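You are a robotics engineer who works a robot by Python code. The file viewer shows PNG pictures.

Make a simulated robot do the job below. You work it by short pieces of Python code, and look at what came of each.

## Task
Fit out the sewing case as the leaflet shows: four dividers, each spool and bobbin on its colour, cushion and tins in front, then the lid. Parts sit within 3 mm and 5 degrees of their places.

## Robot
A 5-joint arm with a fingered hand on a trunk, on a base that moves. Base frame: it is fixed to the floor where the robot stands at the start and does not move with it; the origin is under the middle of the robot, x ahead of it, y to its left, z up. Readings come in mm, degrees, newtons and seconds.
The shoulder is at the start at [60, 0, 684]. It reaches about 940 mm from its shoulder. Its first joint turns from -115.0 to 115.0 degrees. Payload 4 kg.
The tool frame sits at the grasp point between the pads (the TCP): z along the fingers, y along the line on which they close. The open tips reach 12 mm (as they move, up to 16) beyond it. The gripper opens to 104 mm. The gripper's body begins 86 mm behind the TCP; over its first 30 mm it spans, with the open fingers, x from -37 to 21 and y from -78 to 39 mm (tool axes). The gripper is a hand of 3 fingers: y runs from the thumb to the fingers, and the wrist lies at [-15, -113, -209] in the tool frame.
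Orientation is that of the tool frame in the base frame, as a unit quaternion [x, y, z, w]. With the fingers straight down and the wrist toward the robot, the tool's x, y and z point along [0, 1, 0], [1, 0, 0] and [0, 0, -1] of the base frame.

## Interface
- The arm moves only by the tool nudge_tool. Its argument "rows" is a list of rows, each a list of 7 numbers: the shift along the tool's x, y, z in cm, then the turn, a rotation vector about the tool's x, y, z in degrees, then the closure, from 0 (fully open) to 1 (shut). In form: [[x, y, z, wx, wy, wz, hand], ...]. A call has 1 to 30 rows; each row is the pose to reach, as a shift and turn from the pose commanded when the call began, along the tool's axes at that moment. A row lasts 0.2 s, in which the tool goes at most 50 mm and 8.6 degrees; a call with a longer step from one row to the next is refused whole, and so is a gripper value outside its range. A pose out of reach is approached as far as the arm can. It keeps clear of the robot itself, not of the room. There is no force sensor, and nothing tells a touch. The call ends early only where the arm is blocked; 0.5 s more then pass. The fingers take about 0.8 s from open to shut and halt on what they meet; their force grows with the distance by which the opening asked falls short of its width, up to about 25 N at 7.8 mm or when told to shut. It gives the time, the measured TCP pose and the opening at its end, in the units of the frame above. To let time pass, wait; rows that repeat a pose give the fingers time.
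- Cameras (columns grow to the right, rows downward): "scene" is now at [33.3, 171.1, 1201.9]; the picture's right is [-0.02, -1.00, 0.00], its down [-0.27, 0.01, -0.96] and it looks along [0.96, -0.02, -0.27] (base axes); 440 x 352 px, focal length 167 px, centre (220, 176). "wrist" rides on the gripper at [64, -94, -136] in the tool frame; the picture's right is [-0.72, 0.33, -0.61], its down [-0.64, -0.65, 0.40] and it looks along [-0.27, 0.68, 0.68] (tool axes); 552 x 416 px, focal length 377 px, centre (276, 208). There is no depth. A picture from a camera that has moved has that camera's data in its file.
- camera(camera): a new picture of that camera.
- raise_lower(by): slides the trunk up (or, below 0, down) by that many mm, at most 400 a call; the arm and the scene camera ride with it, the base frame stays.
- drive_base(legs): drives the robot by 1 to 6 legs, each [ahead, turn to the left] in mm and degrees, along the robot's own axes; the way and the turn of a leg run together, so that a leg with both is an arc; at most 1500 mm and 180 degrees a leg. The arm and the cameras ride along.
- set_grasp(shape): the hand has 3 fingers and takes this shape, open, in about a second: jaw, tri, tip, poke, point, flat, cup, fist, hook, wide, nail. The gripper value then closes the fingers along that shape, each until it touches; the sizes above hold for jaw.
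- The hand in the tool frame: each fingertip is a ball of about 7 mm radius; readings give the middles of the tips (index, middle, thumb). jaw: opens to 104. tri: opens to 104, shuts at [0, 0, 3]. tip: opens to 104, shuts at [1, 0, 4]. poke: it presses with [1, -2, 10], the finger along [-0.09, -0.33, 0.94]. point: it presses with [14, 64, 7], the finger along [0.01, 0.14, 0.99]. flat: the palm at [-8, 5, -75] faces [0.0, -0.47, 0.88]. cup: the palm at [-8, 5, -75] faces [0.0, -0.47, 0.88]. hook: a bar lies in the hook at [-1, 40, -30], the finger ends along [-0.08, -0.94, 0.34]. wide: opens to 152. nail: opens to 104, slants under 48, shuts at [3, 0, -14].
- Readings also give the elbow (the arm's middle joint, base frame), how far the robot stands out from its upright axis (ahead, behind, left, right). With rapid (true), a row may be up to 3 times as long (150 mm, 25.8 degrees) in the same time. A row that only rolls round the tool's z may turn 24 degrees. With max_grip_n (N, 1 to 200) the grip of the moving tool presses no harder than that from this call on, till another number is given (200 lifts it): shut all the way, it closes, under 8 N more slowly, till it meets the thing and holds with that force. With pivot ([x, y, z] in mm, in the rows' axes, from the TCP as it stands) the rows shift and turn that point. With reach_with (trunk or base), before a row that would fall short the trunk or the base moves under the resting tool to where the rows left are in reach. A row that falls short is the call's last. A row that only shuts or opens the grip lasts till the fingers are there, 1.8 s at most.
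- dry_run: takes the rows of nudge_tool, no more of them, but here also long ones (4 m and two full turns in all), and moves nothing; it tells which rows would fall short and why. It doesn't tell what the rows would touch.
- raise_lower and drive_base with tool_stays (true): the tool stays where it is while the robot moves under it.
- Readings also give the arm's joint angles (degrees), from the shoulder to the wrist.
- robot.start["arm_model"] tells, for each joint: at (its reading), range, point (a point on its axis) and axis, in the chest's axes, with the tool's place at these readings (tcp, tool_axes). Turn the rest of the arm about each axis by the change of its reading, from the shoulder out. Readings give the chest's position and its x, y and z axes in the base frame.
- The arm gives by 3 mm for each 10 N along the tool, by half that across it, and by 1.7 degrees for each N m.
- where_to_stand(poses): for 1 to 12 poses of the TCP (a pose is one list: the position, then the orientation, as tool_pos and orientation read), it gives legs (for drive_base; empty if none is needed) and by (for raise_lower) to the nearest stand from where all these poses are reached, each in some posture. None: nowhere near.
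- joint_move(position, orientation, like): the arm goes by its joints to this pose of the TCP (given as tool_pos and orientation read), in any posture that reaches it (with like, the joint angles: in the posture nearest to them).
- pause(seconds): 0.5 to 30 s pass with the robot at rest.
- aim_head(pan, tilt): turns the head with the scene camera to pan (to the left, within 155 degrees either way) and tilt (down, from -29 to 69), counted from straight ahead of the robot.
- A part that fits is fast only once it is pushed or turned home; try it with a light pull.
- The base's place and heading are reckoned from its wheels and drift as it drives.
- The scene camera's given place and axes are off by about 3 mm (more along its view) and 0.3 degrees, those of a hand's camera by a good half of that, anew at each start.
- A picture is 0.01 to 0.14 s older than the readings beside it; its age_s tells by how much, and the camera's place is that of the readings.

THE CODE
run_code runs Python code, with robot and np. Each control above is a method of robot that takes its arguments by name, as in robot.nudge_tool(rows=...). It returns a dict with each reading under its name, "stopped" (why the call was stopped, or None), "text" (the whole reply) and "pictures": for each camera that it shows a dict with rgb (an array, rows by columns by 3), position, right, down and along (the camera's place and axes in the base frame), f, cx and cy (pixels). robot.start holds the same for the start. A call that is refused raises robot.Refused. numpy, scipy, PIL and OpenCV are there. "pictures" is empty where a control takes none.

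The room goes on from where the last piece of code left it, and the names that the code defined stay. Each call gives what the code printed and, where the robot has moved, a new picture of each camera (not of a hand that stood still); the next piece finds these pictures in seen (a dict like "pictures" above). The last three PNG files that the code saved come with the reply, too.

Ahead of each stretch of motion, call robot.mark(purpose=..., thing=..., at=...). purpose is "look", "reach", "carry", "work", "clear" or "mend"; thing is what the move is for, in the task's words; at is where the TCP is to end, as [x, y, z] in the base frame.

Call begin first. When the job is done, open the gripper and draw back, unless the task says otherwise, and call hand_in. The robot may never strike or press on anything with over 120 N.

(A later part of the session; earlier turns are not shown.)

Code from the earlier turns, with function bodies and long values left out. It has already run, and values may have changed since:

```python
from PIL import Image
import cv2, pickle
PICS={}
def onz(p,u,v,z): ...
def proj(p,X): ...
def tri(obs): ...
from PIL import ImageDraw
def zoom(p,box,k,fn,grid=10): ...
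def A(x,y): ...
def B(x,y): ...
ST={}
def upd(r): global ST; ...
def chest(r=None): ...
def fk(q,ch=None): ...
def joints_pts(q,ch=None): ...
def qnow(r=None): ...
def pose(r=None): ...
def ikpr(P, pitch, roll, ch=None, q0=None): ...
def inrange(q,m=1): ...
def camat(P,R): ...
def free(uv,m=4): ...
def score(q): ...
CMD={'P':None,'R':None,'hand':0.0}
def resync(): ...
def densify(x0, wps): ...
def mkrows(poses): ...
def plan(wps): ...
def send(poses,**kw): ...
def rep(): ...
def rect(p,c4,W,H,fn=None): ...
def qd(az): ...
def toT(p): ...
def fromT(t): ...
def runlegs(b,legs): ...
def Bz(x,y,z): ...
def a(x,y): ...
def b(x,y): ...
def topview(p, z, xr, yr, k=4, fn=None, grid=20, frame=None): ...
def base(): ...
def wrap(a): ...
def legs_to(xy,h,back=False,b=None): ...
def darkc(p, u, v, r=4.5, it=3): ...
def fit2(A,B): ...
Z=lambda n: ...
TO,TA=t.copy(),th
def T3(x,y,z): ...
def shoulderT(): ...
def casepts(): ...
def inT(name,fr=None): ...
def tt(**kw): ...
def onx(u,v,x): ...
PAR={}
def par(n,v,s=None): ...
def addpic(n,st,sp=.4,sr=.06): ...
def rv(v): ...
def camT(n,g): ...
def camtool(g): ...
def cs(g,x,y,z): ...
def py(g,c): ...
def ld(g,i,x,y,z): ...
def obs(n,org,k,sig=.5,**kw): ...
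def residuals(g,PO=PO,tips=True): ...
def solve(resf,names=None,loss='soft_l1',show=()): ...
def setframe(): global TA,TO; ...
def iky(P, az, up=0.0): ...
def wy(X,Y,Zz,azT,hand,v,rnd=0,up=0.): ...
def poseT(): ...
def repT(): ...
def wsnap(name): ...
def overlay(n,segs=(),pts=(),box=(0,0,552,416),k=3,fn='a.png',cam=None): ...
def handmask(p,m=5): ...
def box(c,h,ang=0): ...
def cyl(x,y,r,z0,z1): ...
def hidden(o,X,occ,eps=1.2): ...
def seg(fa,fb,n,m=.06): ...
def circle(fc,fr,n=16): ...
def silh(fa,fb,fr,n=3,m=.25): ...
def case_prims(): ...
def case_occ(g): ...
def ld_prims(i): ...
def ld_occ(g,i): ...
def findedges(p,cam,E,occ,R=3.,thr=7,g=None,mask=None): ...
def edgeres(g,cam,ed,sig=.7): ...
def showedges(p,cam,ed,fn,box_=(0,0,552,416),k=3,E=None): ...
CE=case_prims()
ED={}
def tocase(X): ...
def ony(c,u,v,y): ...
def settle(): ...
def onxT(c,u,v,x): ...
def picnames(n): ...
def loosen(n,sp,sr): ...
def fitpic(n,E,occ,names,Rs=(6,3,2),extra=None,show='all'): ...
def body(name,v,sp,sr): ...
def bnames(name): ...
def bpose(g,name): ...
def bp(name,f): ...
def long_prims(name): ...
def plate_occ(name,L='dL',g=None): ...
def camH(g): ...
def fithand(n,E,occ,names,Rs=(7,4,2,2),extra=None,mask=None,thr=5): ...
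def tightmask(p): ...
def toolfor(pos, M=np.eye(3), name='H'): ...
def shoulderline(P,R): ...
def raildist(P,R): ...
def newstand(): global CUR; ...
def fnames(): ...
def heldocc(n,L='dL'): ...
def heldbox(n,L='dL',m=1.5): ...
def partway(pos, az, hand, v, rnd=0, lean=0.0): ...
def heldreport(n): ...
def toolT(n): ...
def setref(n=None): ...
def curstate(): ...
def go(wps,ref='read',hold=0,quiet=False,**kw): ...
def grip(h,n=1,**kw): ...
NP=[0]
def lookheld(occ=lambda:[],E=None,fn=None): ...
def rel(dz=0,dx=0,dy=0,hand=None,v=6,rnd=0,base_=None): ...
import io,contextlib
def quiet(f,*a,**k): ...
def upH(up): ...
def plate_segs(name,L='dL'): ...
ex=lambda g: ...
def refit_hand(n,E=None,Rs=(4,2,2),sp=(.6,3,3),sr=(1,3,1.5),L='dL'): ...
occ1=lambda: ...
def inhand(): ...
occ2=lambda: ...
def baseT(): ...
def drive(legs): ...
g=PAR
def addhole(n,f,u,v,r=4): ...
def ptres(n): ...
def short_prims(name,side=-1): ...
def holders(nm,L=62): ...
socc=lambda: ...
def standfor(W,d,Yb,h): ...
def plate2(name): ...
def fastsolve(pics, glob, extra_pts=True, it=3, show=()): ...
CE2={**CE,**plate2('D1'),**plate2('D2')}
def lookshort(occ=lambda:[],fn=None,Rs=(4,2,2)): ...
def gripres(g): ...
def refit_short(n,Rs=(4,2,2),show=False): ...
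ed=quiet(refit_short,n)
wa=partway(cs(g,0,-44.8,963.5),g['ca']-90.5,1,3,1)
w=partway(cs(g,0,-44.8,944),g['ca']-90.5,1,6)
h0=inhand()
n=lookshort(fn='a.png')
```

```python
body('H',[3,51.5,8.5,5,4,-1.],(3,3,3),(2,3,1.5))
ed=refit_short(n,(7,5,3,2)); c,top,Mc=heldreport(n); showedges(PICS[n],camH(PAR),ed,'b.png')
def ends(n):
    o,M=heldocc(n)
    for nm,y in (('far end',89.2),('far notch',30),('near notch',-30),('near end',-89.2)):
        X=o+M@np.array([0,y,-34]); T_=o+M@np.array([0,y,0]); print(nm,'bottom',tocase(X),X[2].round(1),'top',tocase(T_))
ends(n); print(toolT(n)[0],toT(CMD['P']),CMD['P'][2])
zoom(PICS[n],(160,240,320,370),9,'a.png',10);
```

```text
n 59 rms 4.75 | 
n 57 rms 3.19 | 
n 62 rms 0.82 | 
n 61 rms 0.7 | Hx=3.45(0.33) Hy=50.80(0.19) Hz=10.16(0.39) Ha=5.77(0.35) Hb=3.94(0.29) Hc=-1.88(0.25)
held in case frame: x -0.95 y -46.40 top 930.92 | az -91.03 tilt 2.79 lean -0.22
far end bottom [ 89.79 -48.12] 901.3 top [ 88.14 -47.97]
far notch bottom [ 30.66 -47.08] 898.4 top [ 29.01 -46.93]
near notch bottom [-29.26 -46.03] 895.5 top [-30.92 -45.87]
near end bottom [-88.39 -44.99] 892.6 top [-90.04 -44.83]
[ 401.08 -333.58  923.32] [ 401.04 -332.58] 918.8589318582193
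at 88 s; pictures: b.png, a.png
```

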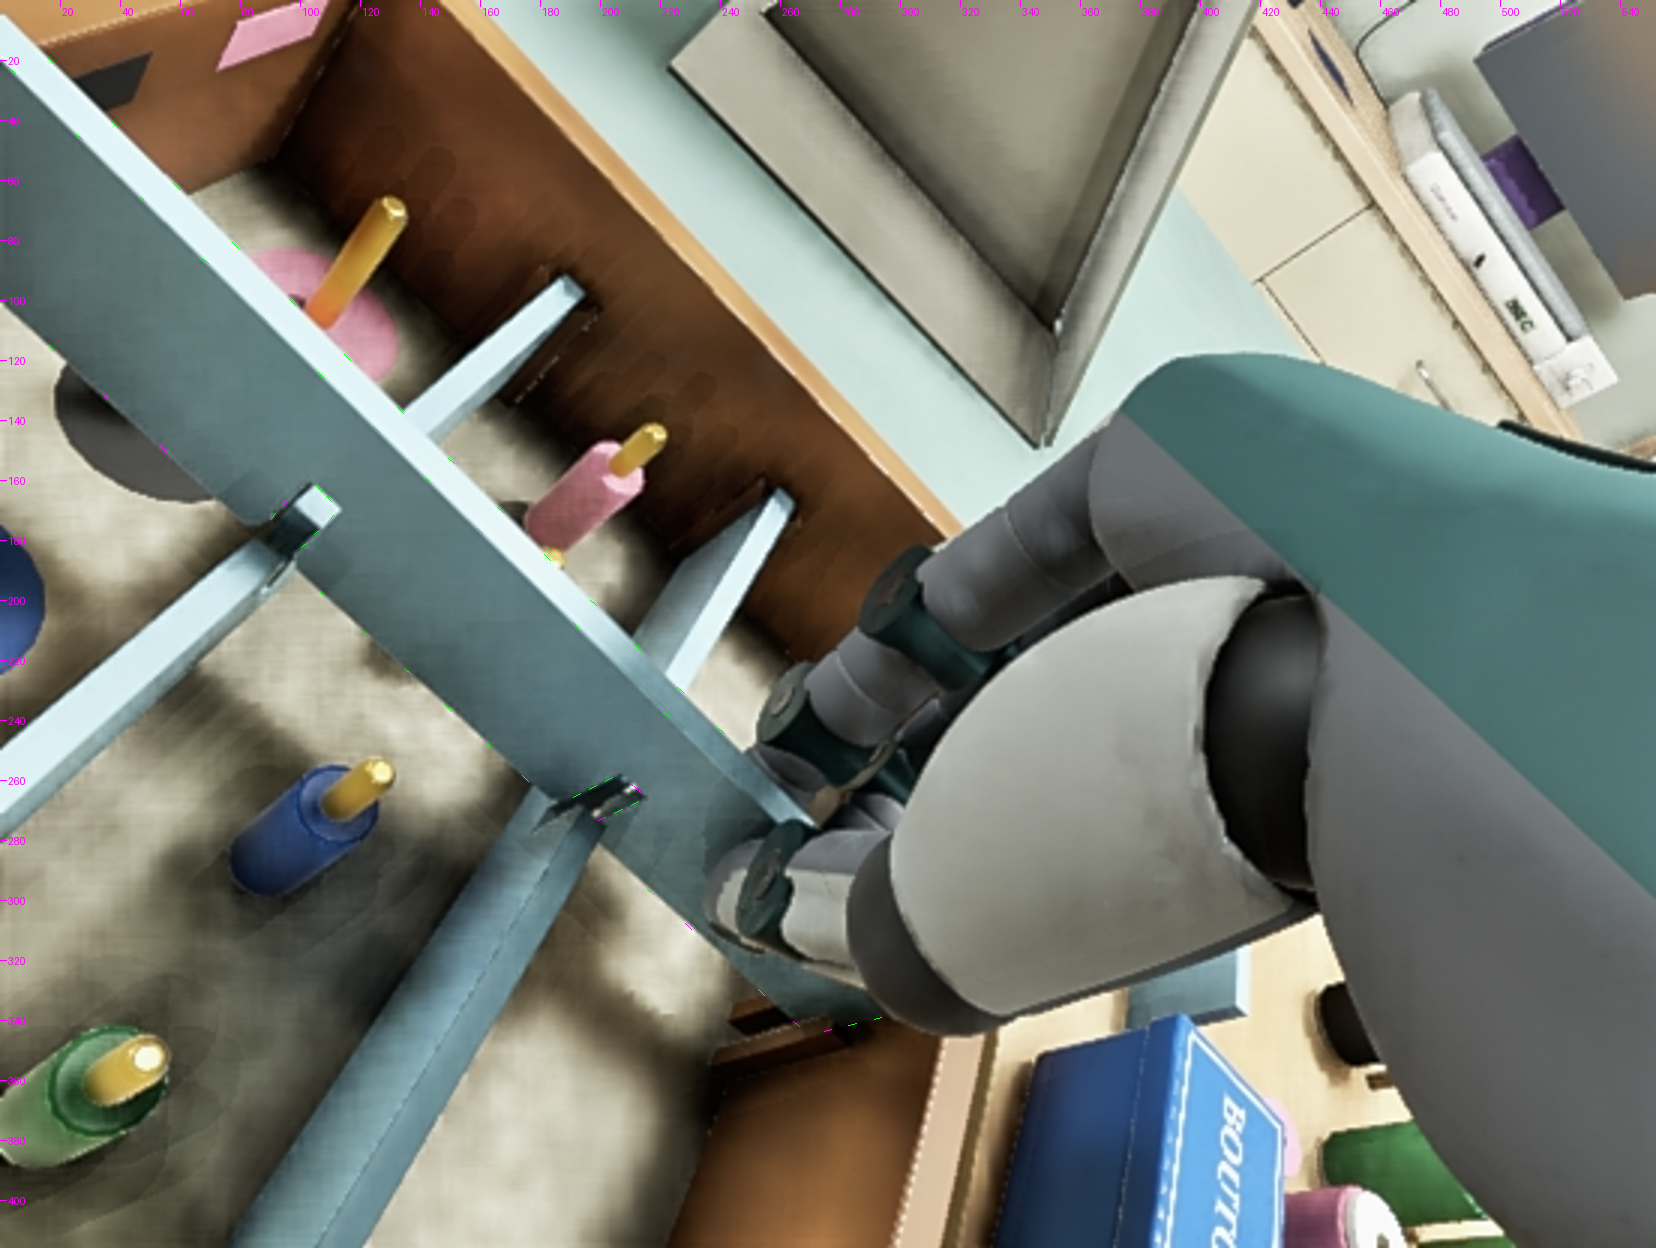

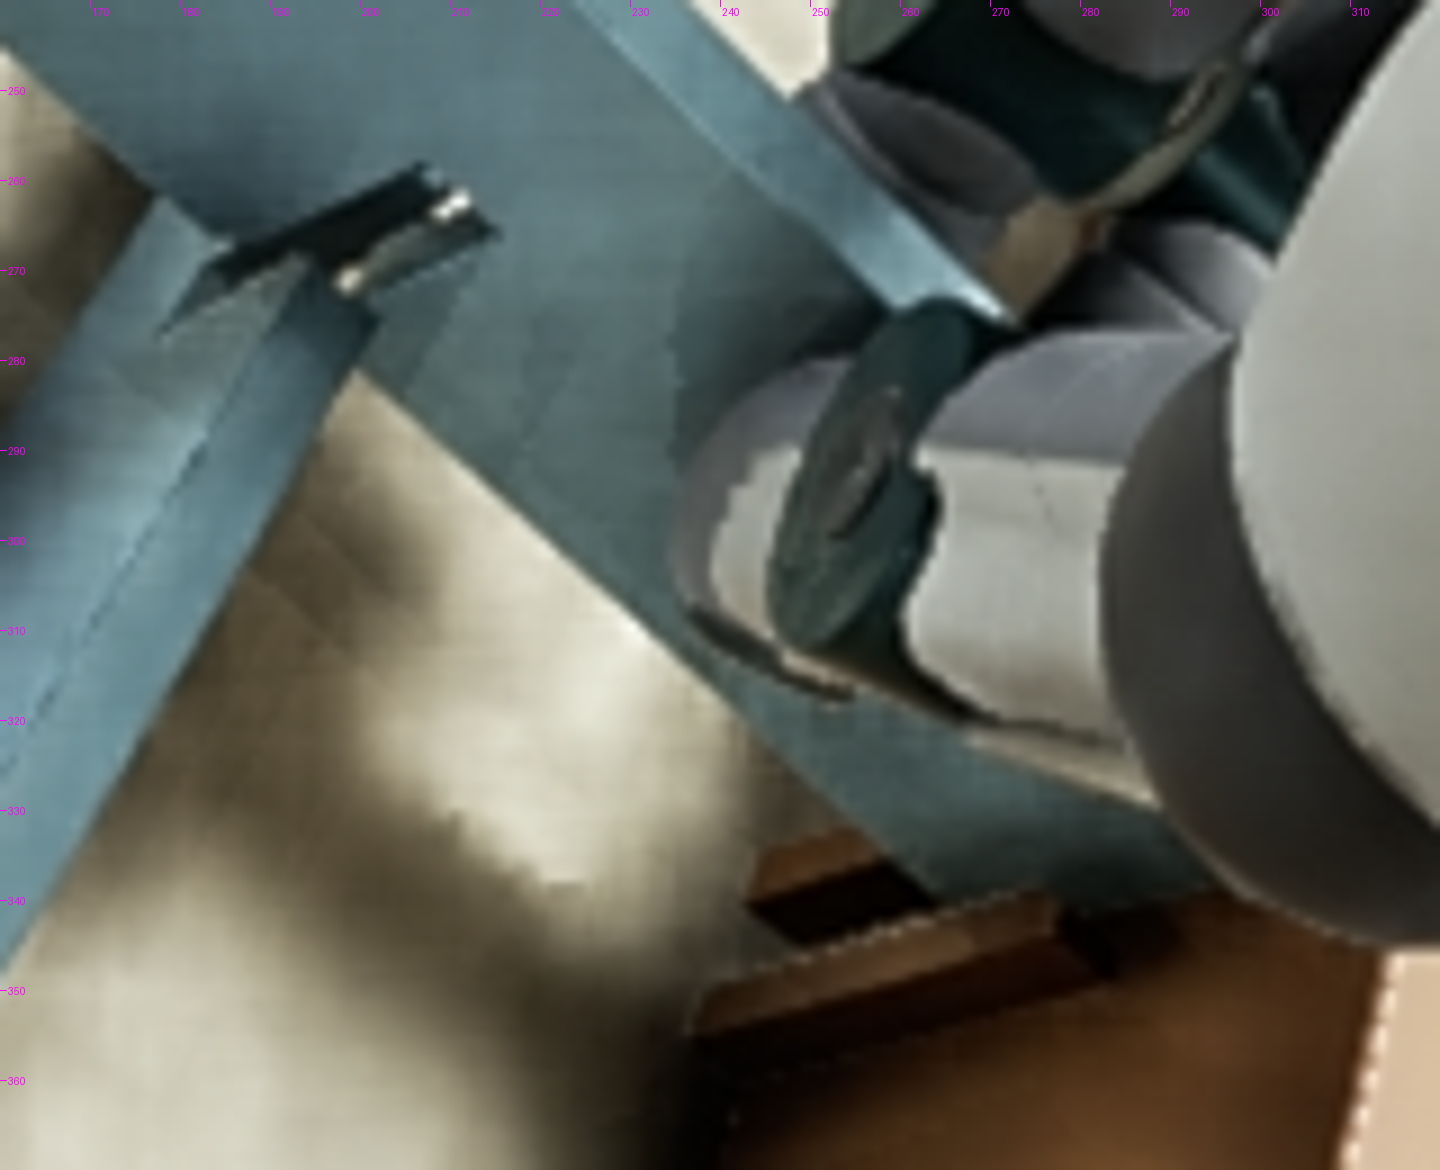

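```python
robot.mark(purpose='mend',thing='rear short divider, caught on a rib',at=[float(v) for v in CMD['P']+[0,0,9]])
w=rel(9,dy=.2,v=4); w=(w[0],w[1],w[2]-1.7,*w[3:])
go([w],ref='keep',hold=1)
PAR['Ha']=5;
def lookshort(occ=lambda:[],fn=None,Rs=(4,2,2)):
    NP[0]+=1; n=f'p{NP[0]}'; wsnap(n); loosen(n,1.0,.1)
    h=inhand(); best=None
    for da in (0,-2,2,-4,4):
        for k,v in zip(bnames('H'),h+np.array([0,-.15*da,.9*da,da,0,0])): PAR[k]=float(v)
        with contextlib.redirect_stdout(io.StringIO()): ed=refit_short(n,(5,3,2))
        r_=edgeres(PAR,camH(PAR),ed); sc=(np.abs(r_)<1).sum()
        if best is None or sc>best[0]: best=(sc,inhand(),ed)
        if sc>=45: break
    for k,v in zip(bnames('H'),best[1]): PAR[k]=float(v)
    print('in hand',best[0],best[1])
    quiet(fitpic,n,CE2,lambda:case_occ(PAR)+occ2()+heldbox(n,'sL')+occ(),picnames(n),Rs=Rs); heldreport(n); ends(n)
    if fn: showedges(PICS[n],camH(PAR),best[2],fn)
    return n
n=lookshort()
```

```text
t 89.3 P [931.5 157.6 924.3] err [-0.86  0.67 -3.56] rot err [ 0.18 -0.09 -0.11] w 0.3 q [-86.   50.2  71.4  17.8  -6.4] chest [1044.3, 885.6, 1092.9] base [1040.1, 887.7, 179.0]
in hand 52 [ 4.33 50.56 10.46  6.85  2.93 -3.12]
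n 121 rms 0.7 | p12px=0.24(0.22) p12py=0.21(0.22) p12pz=0.74(0.21) p12rx=-0.06(0.07) p12ry=-0.03(0.07) p12rz=-0.00(0.04)
held in case frame: x -0.87 y -45.98 top 930.79 | az -90.81 tilt 2.84 lean -0.71
far end bottom [ 89.89 -47.62] 901.2 top [ 88.22 -47.17]
far notch bottom [ 30.77 -46.82] 898.3 top [ 29.09 -46.38]
near notch bottom [-29.15 -46.02] 895.3 top [-30.83 -45.58]
near end bottom [-88.27 -45.23] 892.4 top [-89.95 -44.79]
at 89 s; pictures: scene, wrist
```

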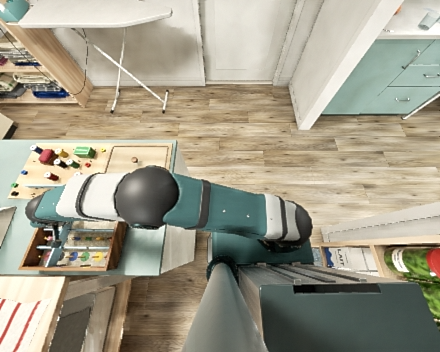

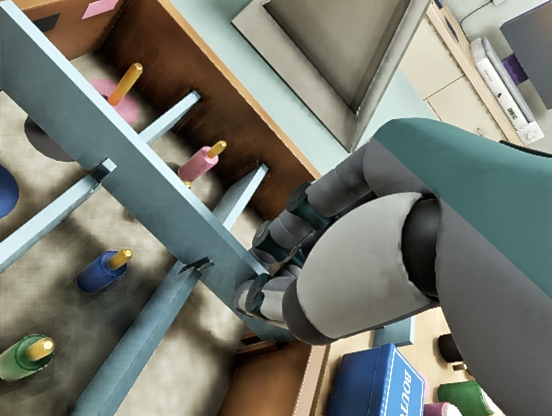

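```python
for k in ('p10','p11','p12'):
    P,R=toolT(k); print(k,P,'az %.2f up %.2f tilt %.2f'%(np.degrees(np.arctan2(R[1,1],R[0,1])),np.degrees(np.arcsin(R[2,1])),np.degrees(np.arcsin(R[2,0]))),PICS[k]['position'],PICS[k]['tips'].tolist())
R=rv([0,0,-TA])@CMD['R']; print('cmd',toT(CMD['P']),CMD['P'][2],'az %.2f up %.2f tilt %.2f'%(np.degrees(np.arctan2(R[1,1],R[0,1])),np.degrees(np.arcsin(R[2,1])),np.degrees(np.arcsin(R[2,0]))))
print(ST['text'])
zoom(PICS['p12'],(0,0,400,416),3,'a.png',20);
```

```text
p10 [ 400.74 -330.78  940.86] az -89.04 up 3.68 tilt -3.12 [1004.   260.2 1067.5] [[7.4, 6.0, 3.1], [-10.8, 5.8, 4.6], [0.7, -6.6, 2.7]]
p11 [ 401.08 -333.58  923.32] az -89.13 up 4.06 tilt -3.11 [1003.9  257.2 1049.9] [[7.4, 6.0, 3.1], [-12.1, 7.4, 3.6], [-0.6, -6.8, 2.9]]
p12 [ 401.18 -333.47  923.82] az -87.65 up 3.41 tilt -4.20 [1004.7  257.4 1049.1] [[6.9, 7.5, 3.9], [-12.1, 7.4, 3.6], [-0.6, -6.8, 2.9]]
cmd [ 401.04 -332.38] 927.8589318582193 az -87.54 up 3.62 tilt -4.21
clock: 89.3
tool_pos: [931.5, 157.6, 924.3]
orientation: [0.999, 0.0, -0.036, 0.03]
width: 0.3
shape: jaw
fingertips: [[6.9, 7.5, 3.9], [-12.1, 7.4, 3.6], [-0.6, -6.8, 2.9]]
joint angles: [-86.0, 50.2, 0.0, 71.4, 0.0, 17.8, -6.4]
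elbow: [957.2, 603.1, 1281.8]
joints allow a turn about the tool's z of: [0.0, 0.0]
trunk travel left (down, up): [-606.0, 384.0]
robot x, y, heading: [1040.1, 887.7, 179.0]
stands out: [286.0, 286.0, 778.0, 326.0]
chest position: [1044.3, 885.6, 1092.9]
chest axes: [[-0.9998, 0.0183, -0.0001], [-0.0183, -0.9998, -0.0012], [-0.0001, -0.0012, 1.0]]
head pan, tilt: [-1.1, 66.0]
at 89 s; pictures: a.png
```

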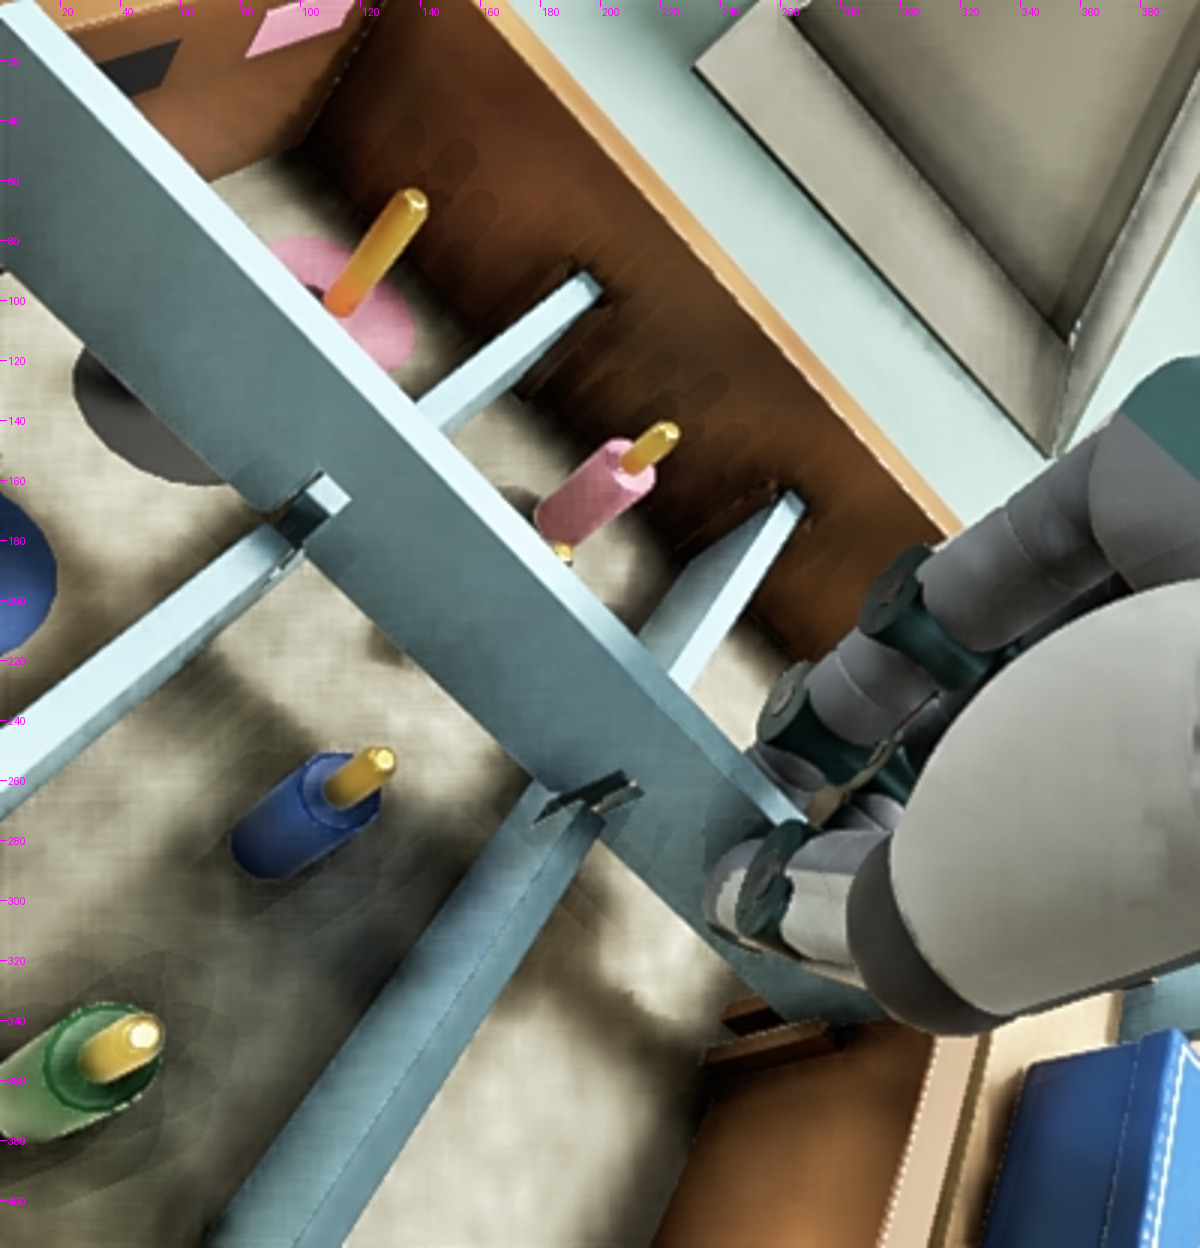

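```python
go([rel(4,v=2)],ref='keep',hold=1)
n=lookshort()
P,R=toolT(n); print(P,'cmd',toT(CMD['P']),CMD['P'][2])
```

```text
t 90.4 P [932.1 157.3 929.4] err [-0.26  0.37 -2.46] rot err [ 0.1  -0.09 -0.1 ] w 0.3 q [-86.   49.8  71.3  18.1  -6.4] chest [1044.4, 885.9, 1093.1] base [1040.1, 887.7, 179.0]
in hand 55 [ 4.37 51.09  8.36  4.92  2.91 -3.23]
n 82 rms 1.29 | p13px=0.49(0.26) p13py=-0.06(0.27) p13pz=-0.50(0.29) p13rx=-0.05(0.08) p13ry=-0.22(0.08) p13rz=0.25(0.05)
held in case frame: x -0.14 y -45.28 top 933.44 | az -90.73 tilt 1.09 lean -0.73
far end bottom [ 89.68 -46.81] 901.2 top [ 89.04 -46.37]
far notch bottom [ 30.5  -46.09] 900.0 top [ 29.85 -45.65]
near notch bottom [-29.48 -45.35] 898.9 top [-30.13 -44.92]
near end bottom [-88.67 -44.63] 897.7 top [-89.31 -44.19]
[ 401.53 -332.85  928.44] cmd [ 401.04 -332.38] 931.8589318582193
at 90 s; pictures: scene, wrist
```

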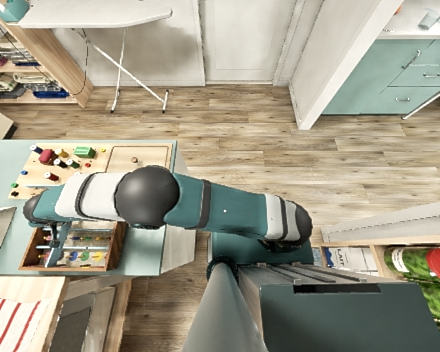

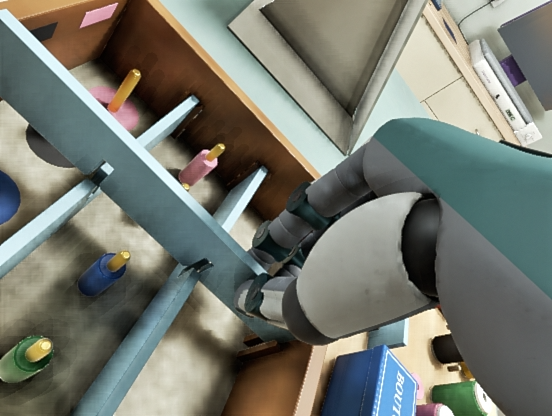

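```python
def refitcase(n,occ,E=None,seeds=((0,0,0),),Rs=(6,4,2,2),names=None):
    best=None
    for sd in seeds:
        for k in picnames(n): PAR[k]=0.
        for k,v in zip('xyz',sd): PAR[n+'p'+k]=float(v)
        with contextlib.redirect_stdout(io.StringIO()): fitpic(n,E or CE2,occ,names or picnames(n),Rs=Rs)
        r_=edgeres(PAR,camT(n,PAR),ED[n]); sc=(np.abs(r_)<1).sum()
        if best is None or sc>best[0]: best=(sc,{k:PAR[k] for k in (names or picnames(n))},ED[n],len(r_),np.sqrt(np.mean(r_**2)))
    PAR.update(best[1]); ED[n]=best[2]; print('case fit',best[0],'of',best[3],'rms %.2f'%best[4],np.array([PAR[k] for k in picnames(n)]))
loosen(n,2,.15)
refitcase(n,lambda:case_occ(PAR)+occ2()+heldbox(n,'sL'),seeds=((0,0,0),(0,0,2),(0,0,-2),(2,0,0),(-2,0,0)))
heldreport(n); ends(n); print(toolT(n)[0],PICS[n]['position'],ST['chest axes'])
showedges(PICS[n],camT(n,PAR),ED[n],'a.png')
```

```text
case fit 82 of 129 rms 1.03 [-2.06 -0.27 -2.66 -0.22 -1.25  0.29]
held in case frame: x -0.43 y -45.87 top 931.25 | az -90.70 tilt 2.14 lean -0.84
far end bottom [ 89.96 -47.39] 900.6 top [ 88.7  -46.88]
far notch bottom [ 30.81 -46.72] 898.4 top [ 29.55 -46.21]
near notch bottom [-29.15 -46.04] 896.2 top [-30.41 -45.53]
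near end bottom [-88.3  -45.36] 894.0 top [-89.56 -44.85]
[ 401.34 -333.48  925.31] [1004.   258.6 1055.2] [[-0.9998, 0.0186, 0.0001], [-0.0186, -0.9998, -0.0009], [0.0001, -0.001, 1.0]]
at 90 s; pictures: a.png
```

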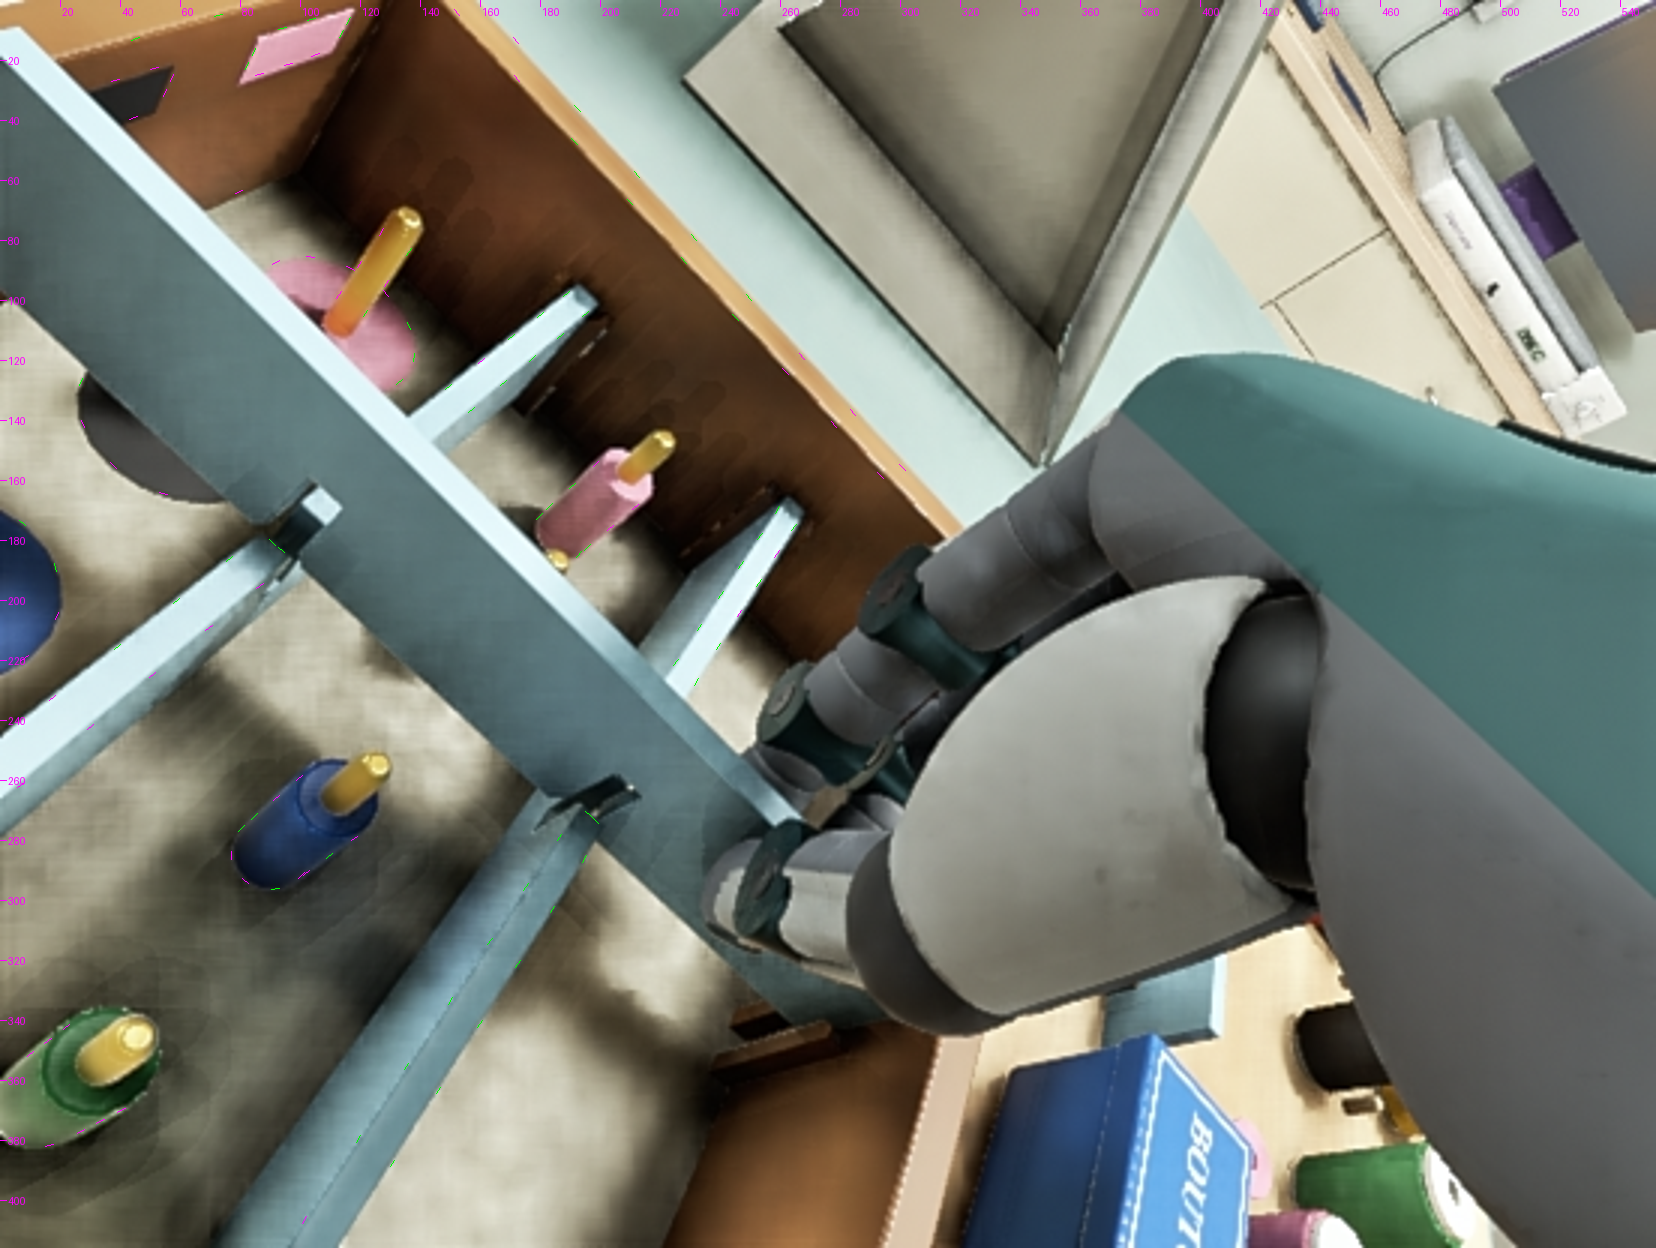

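```python
go([rel(-8.2,v=2)],ref='keep',hold=1)
grip(.87)
P0_=CMD['P'].copy()
robot.mark(purpose='mend',thing='rear short divider, high end',at=[float(v) for v in T3(*cs(g,48,-46,927))])
go([rel(26,v=14,rnd=10),wy(*cs(g,48,-46.3,955),-90.6,.87,25,up=3.5)],ref='keep',hold=1); repT()
wT=wsnap('wT'); loosen('wT',1.,.1)
body('S2',[*cs(g,-.9,-46.1,930.8),2.8,0,-90.8],(1.5,1.5,3),(1.5,2,1))
occ3=lambda:occ2()+plate_occ('S2','sL')
refitcase('wT',lambda:case_occ(PAR)+occ3(),names=picnames('wT')+fnames()); setframe(); print([PAR[k] for k in fnames()])
def fitplate(n,nm,occ,side=-1):
    for R_ in (4,2,2):
        ed=findedges(PICS[n],camT(n,PAR),short_prims(nm,side),occ(),R_,thr=4)
        with contextlib.redirect_stdout(io.StringIO()) as s: solve(lambda g:edgeres(g,camT(n,g),ed),bnames(nm),show='all')
    print(s.getvalue().strip()); o,M=bpose(PAR,nm)
    for k,y in (('far end',89.2),('middle',0),('near end',-89.2)):
        X=o+M@np.array([0,y,-34]); T_=o+M@np.array([0,y,0]); print(k,'bottom',tocase(X),X[2].round(1),'top',tocase(T_),T_[2].round(1))
    return ed
ed=fitplate('wT','S2',lambda:case_occ(PAR)+occ3())
showedges(wT,camT('wT',PAR),ED['wT']+ed,'a.png')
```

```text
t 91.6 P [929.7 157.5 924.3] err [-2.66  0.57  0.64] rot err [-0.11 -0.1  -0.21] w 0.3 q [-86.   50.5  71.2  17.4  -6.4] chest [1043.9, 886.3, 1093.9] base [1040.0, 887.7, 179.0]
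t 94.8 P [1030.1  150.9  955.3] err [-2.37  1.07  0.3 ] rot err [-0.07  0.06  0.06] w 14.5 q [-93.3  48.7  69.4  21.2   6.2] chest [1044.3, 886.5, 1093.7] base [1040.1, 887.7, 179.0]
  T: [ 498.94 -334.61  955.3 ] closing az -90.54 up 3.57 tilt 4.09 w 14.5
case fit 59 of 91 rms 0.94 [ 0.01 -0.   -0.51  0.01  0.17  0.  ]
[542.6640327130314, 506.056586651187, -2.274545485630541]
n 38 rms 0.48 | S2x=453.15(0.22) S2y=-334.56(0.63) S2z=931.92(0.93) S2a=2.51(0.61) S2b=-0.93(0.40) S2c=-90.68(0.38)
far end bottom [ 90.39 -46.87] 901.9 top [ 88.91 -46.3 ] 935.8
middle bottom [  1.29 -45.82] 898.0 top [ -0.2  -45.25] 931.9
near end bottom [-87.82 -44.78] 894.0 top [-89.31 -44.21] 928.0
at 95 s; pictures: scene, wrist, a.png
```

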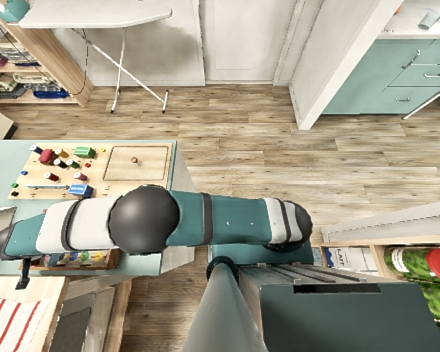

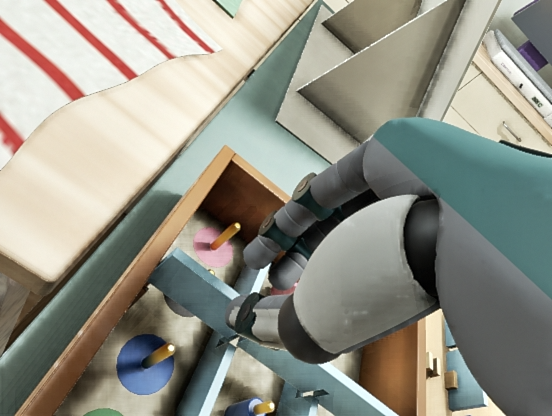

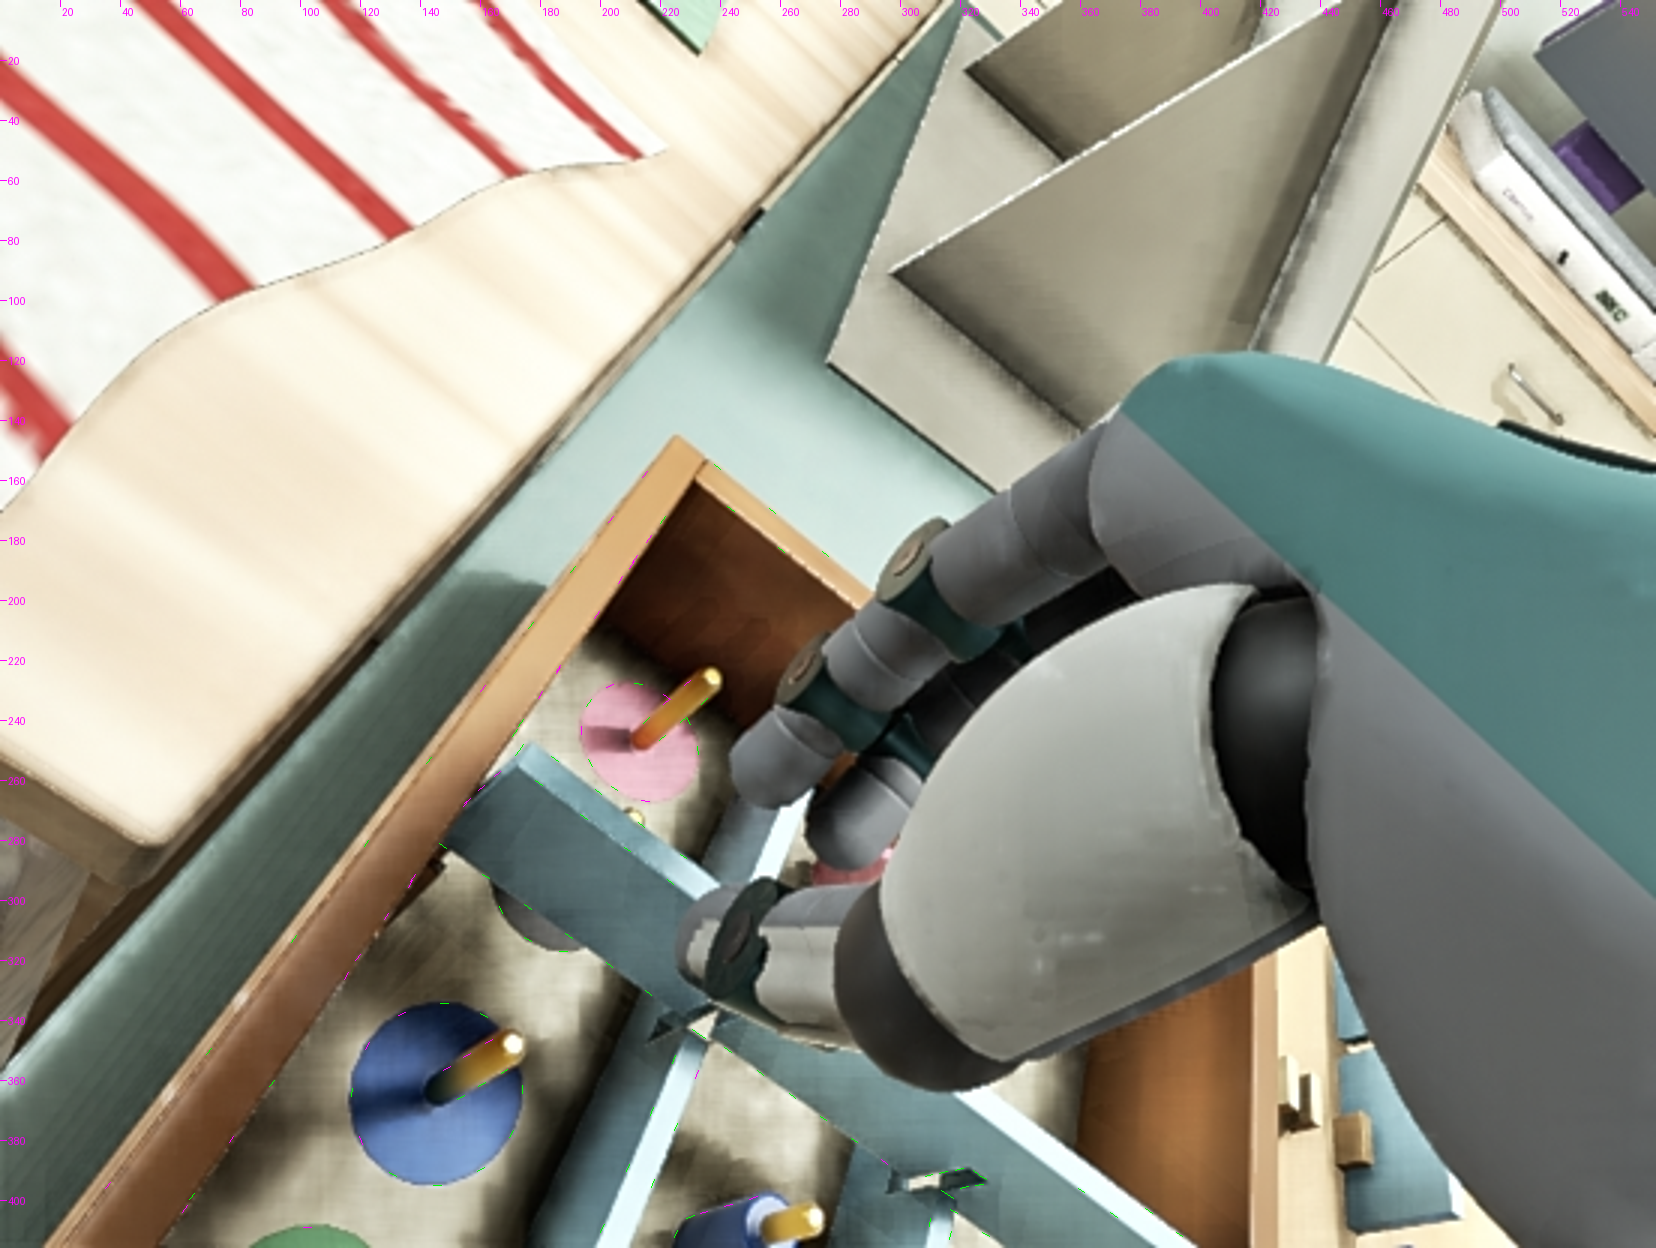

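```python
go([wy(*cs(g,48,-45.2,928.5),-90.5,.87,14,up=3.5)],ref='wT',hold=1)
r=grip(1.0); print(r['fingertips'])
go([rel(-2.5,dy=1,v=2,rnd=.5),rel(-6,dy=1,v=2)],ref='keep',hold=1)
def lookplate(nm,occ,names=None,side=-1,fn='a.png'):
    NP[0]+=1; n=f'p{NP[0]}'; wsnap(n); loosen(n,1.2,.12)
    refitcase(n,lambda:case_occ(PAR)+occ(),names=picnames(n)+(names or []))
    body(nm,[PAR[k] for k in bnames(nm)],(1.5,1.5,4),(2,2,1))
    ed=fitplate(n,nm,lambda:case_occ(PAR)+occ(),side); print('tool',toolT(n)[0],'cmd',toT(CMD['P']),CMD['P'][2])
    if fn: showedges(PICS[n],camT(n,PAR),ED[n]+ed,fn)
    return n
PAR['S2z']=927.5;PAR['S2a']=0.3;PAR['S2c']=-90.1;PAR['S2y']=g['cy']-45
n=lookplate('S2',occ3)
```

```text
t 95.8 P [1031.1  150.6  929. ] err [ 0.75 -1.33  0.5 ] rot err [-0.07  0.01  0.01] w 14.5 q [-93.2  50.6  70.3  18.3   6.2] chest [1044.3, 886.5, 1093.8] base [1040.1, 887.7, 179.0]
[[3.3, 5.8, 4.3], [-10.3, 7.3, 4.3], [-0.2, -7.6, 2.4]]
t 99.0 P [1029.7  150.9  928.4] err [-0.69 -2.03  5.9 ] rot err [-0.42  0.   -0.07] w 1.2 q [-93.1  50.6  70.7  17.6   6.2] chest [1044.5, 886.9, 1092.7] base [1040.1, 887.7, 179.0]
case fit 66 of 86 rms 0.87 [-1.33  1.34  0.33 -0.08  0.15  0.07]
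n 11 rms 1.17 | S2x=454.31(0.25) S2y=-334.80(1.30) S2z=928.34(1.74) S2a=0.36(1.22) S2b=-1.87(0.86) S2c=-90.12(0.73)
far end bottom [ 90.37 -46.8 ] 894.9 top [ 90.16 -45.69] 928.9
middle bottom [  1.17 -46.61] 894.4 top [  0.96 -45.5 ] 928.3
near end bottom [-88.03 -46.42] 893.8 top [-88.24 -45.31] 927.8
tool [ 500.96 -334.82  927.84] cmd [ 501.35 -333.49] 922.5
at 99 s; pictures: scene, wrist, a.png
```

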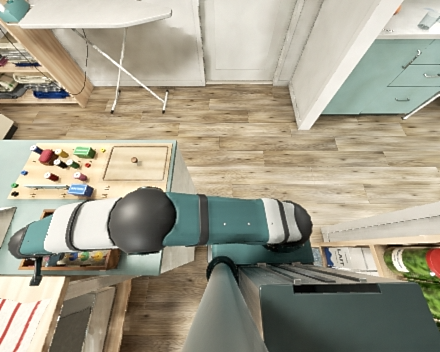

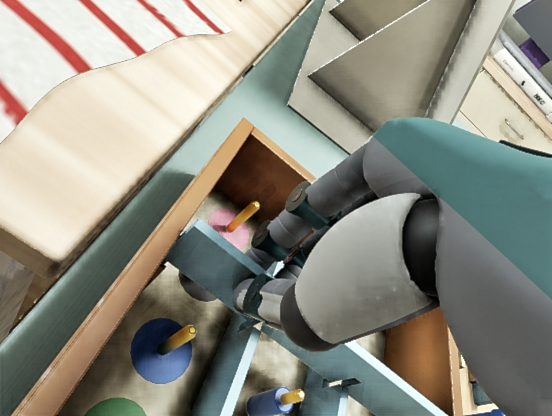

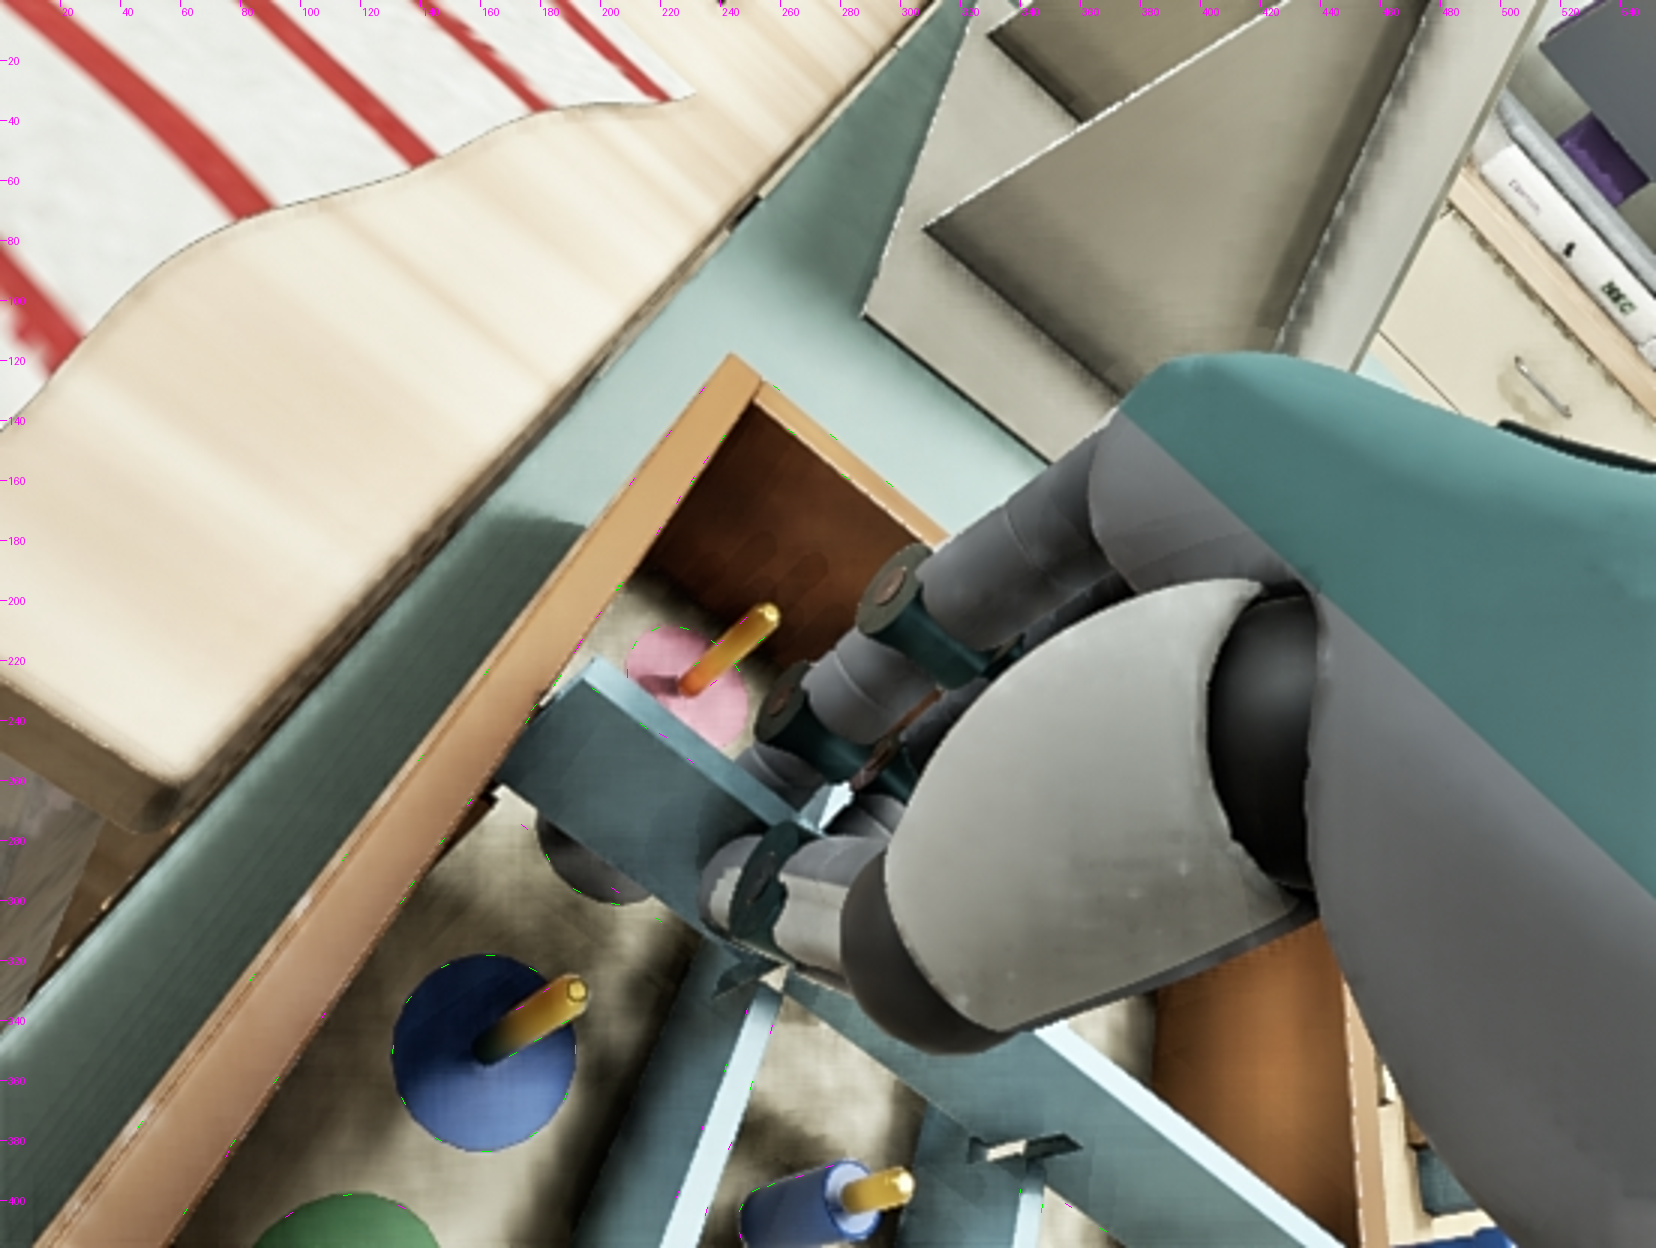

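```python
PAR['S2z']=931.9;PAR['S2a']=2.5;PAR['S2c']=-90.7;PAR['S2y']=g['cy']-45.3;PAR['S2x']=453.1;PAR['S2b']=0
body('S2',[PAR[k] for k in bnames('S2')],(1.5,1.5,3),(2,2,1))
ed=fitplate(n,'S2',lambda:case_occ(PAR)+occ3())
a_=Image.new('RGB',(1600,800)); a_.paste(zoom(PICS[n],(135,210,215,290),10,None,10),(0,0)); a_.paste(zoom(wT,(115,240,195,320),10,None,10),(800,0)); a_.save('a.png')
# back wall rib faces (x=85) straightened from views taken before
def face(nm,x,y0,y1,z0,z1,k=24):
    c=camT(nm,PAR); im=Image.fromarray(rect(c,[cs(g,x,y1,z0),cs(g,x,y0,z0),cs(g,x,y0,z1),cs(g,x,y1,z1)],int((y1-y0)*k),int((z1-z0)*k)))
    im=Image.fromarray((255*(np.array(im)/255.)**.6).astype(np.uint8)); d=ImageDraw.Draw(im)
    for y in range(int(y0),int(y1),2): u=(y1-y)*k; d.line([u,0,u,8],fill=(255,0,255)); d.text((u+1,8),str(y),fill=(255,0,255))
    for z in range(int(z0),int(z1),2): v=(z1-z)*k; d.line([0,v,8,v],fill=(255,0,255)); d.text((10,v-5),str(z),fill=(255,0,255))
    return im
b_=Image.new('RGB',(1728,720))
for i,(nm,y0) in enumerate((('p4',33),('p8',33),('wC',-57))): b_.paste(face(nm,85.1,y0,y0+24,880,910),(576*i,0))
b_.save('b.png')
```

```text
n 17 rms 0.65 | S2x=452.73(0.24) S2y=-334.75(1.20) S2z=931.53(1.50) S2a=3.65(0.73) S2b=-1.48(0.59) S2c=-89.56(0.52)
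far end bottom [ 90.56 -45.57] 903.3 top [ 88.39 -44.7 ] 937.2
middle bottom [  1.55 -46.31] 897.6 top [ -0.62 -45.45] 931.5
near end bottom [-87.47 -47.05] 891.9 top [-89.64 -46.19] 925.9
at 99 s; pictures: a.png, b.png
```

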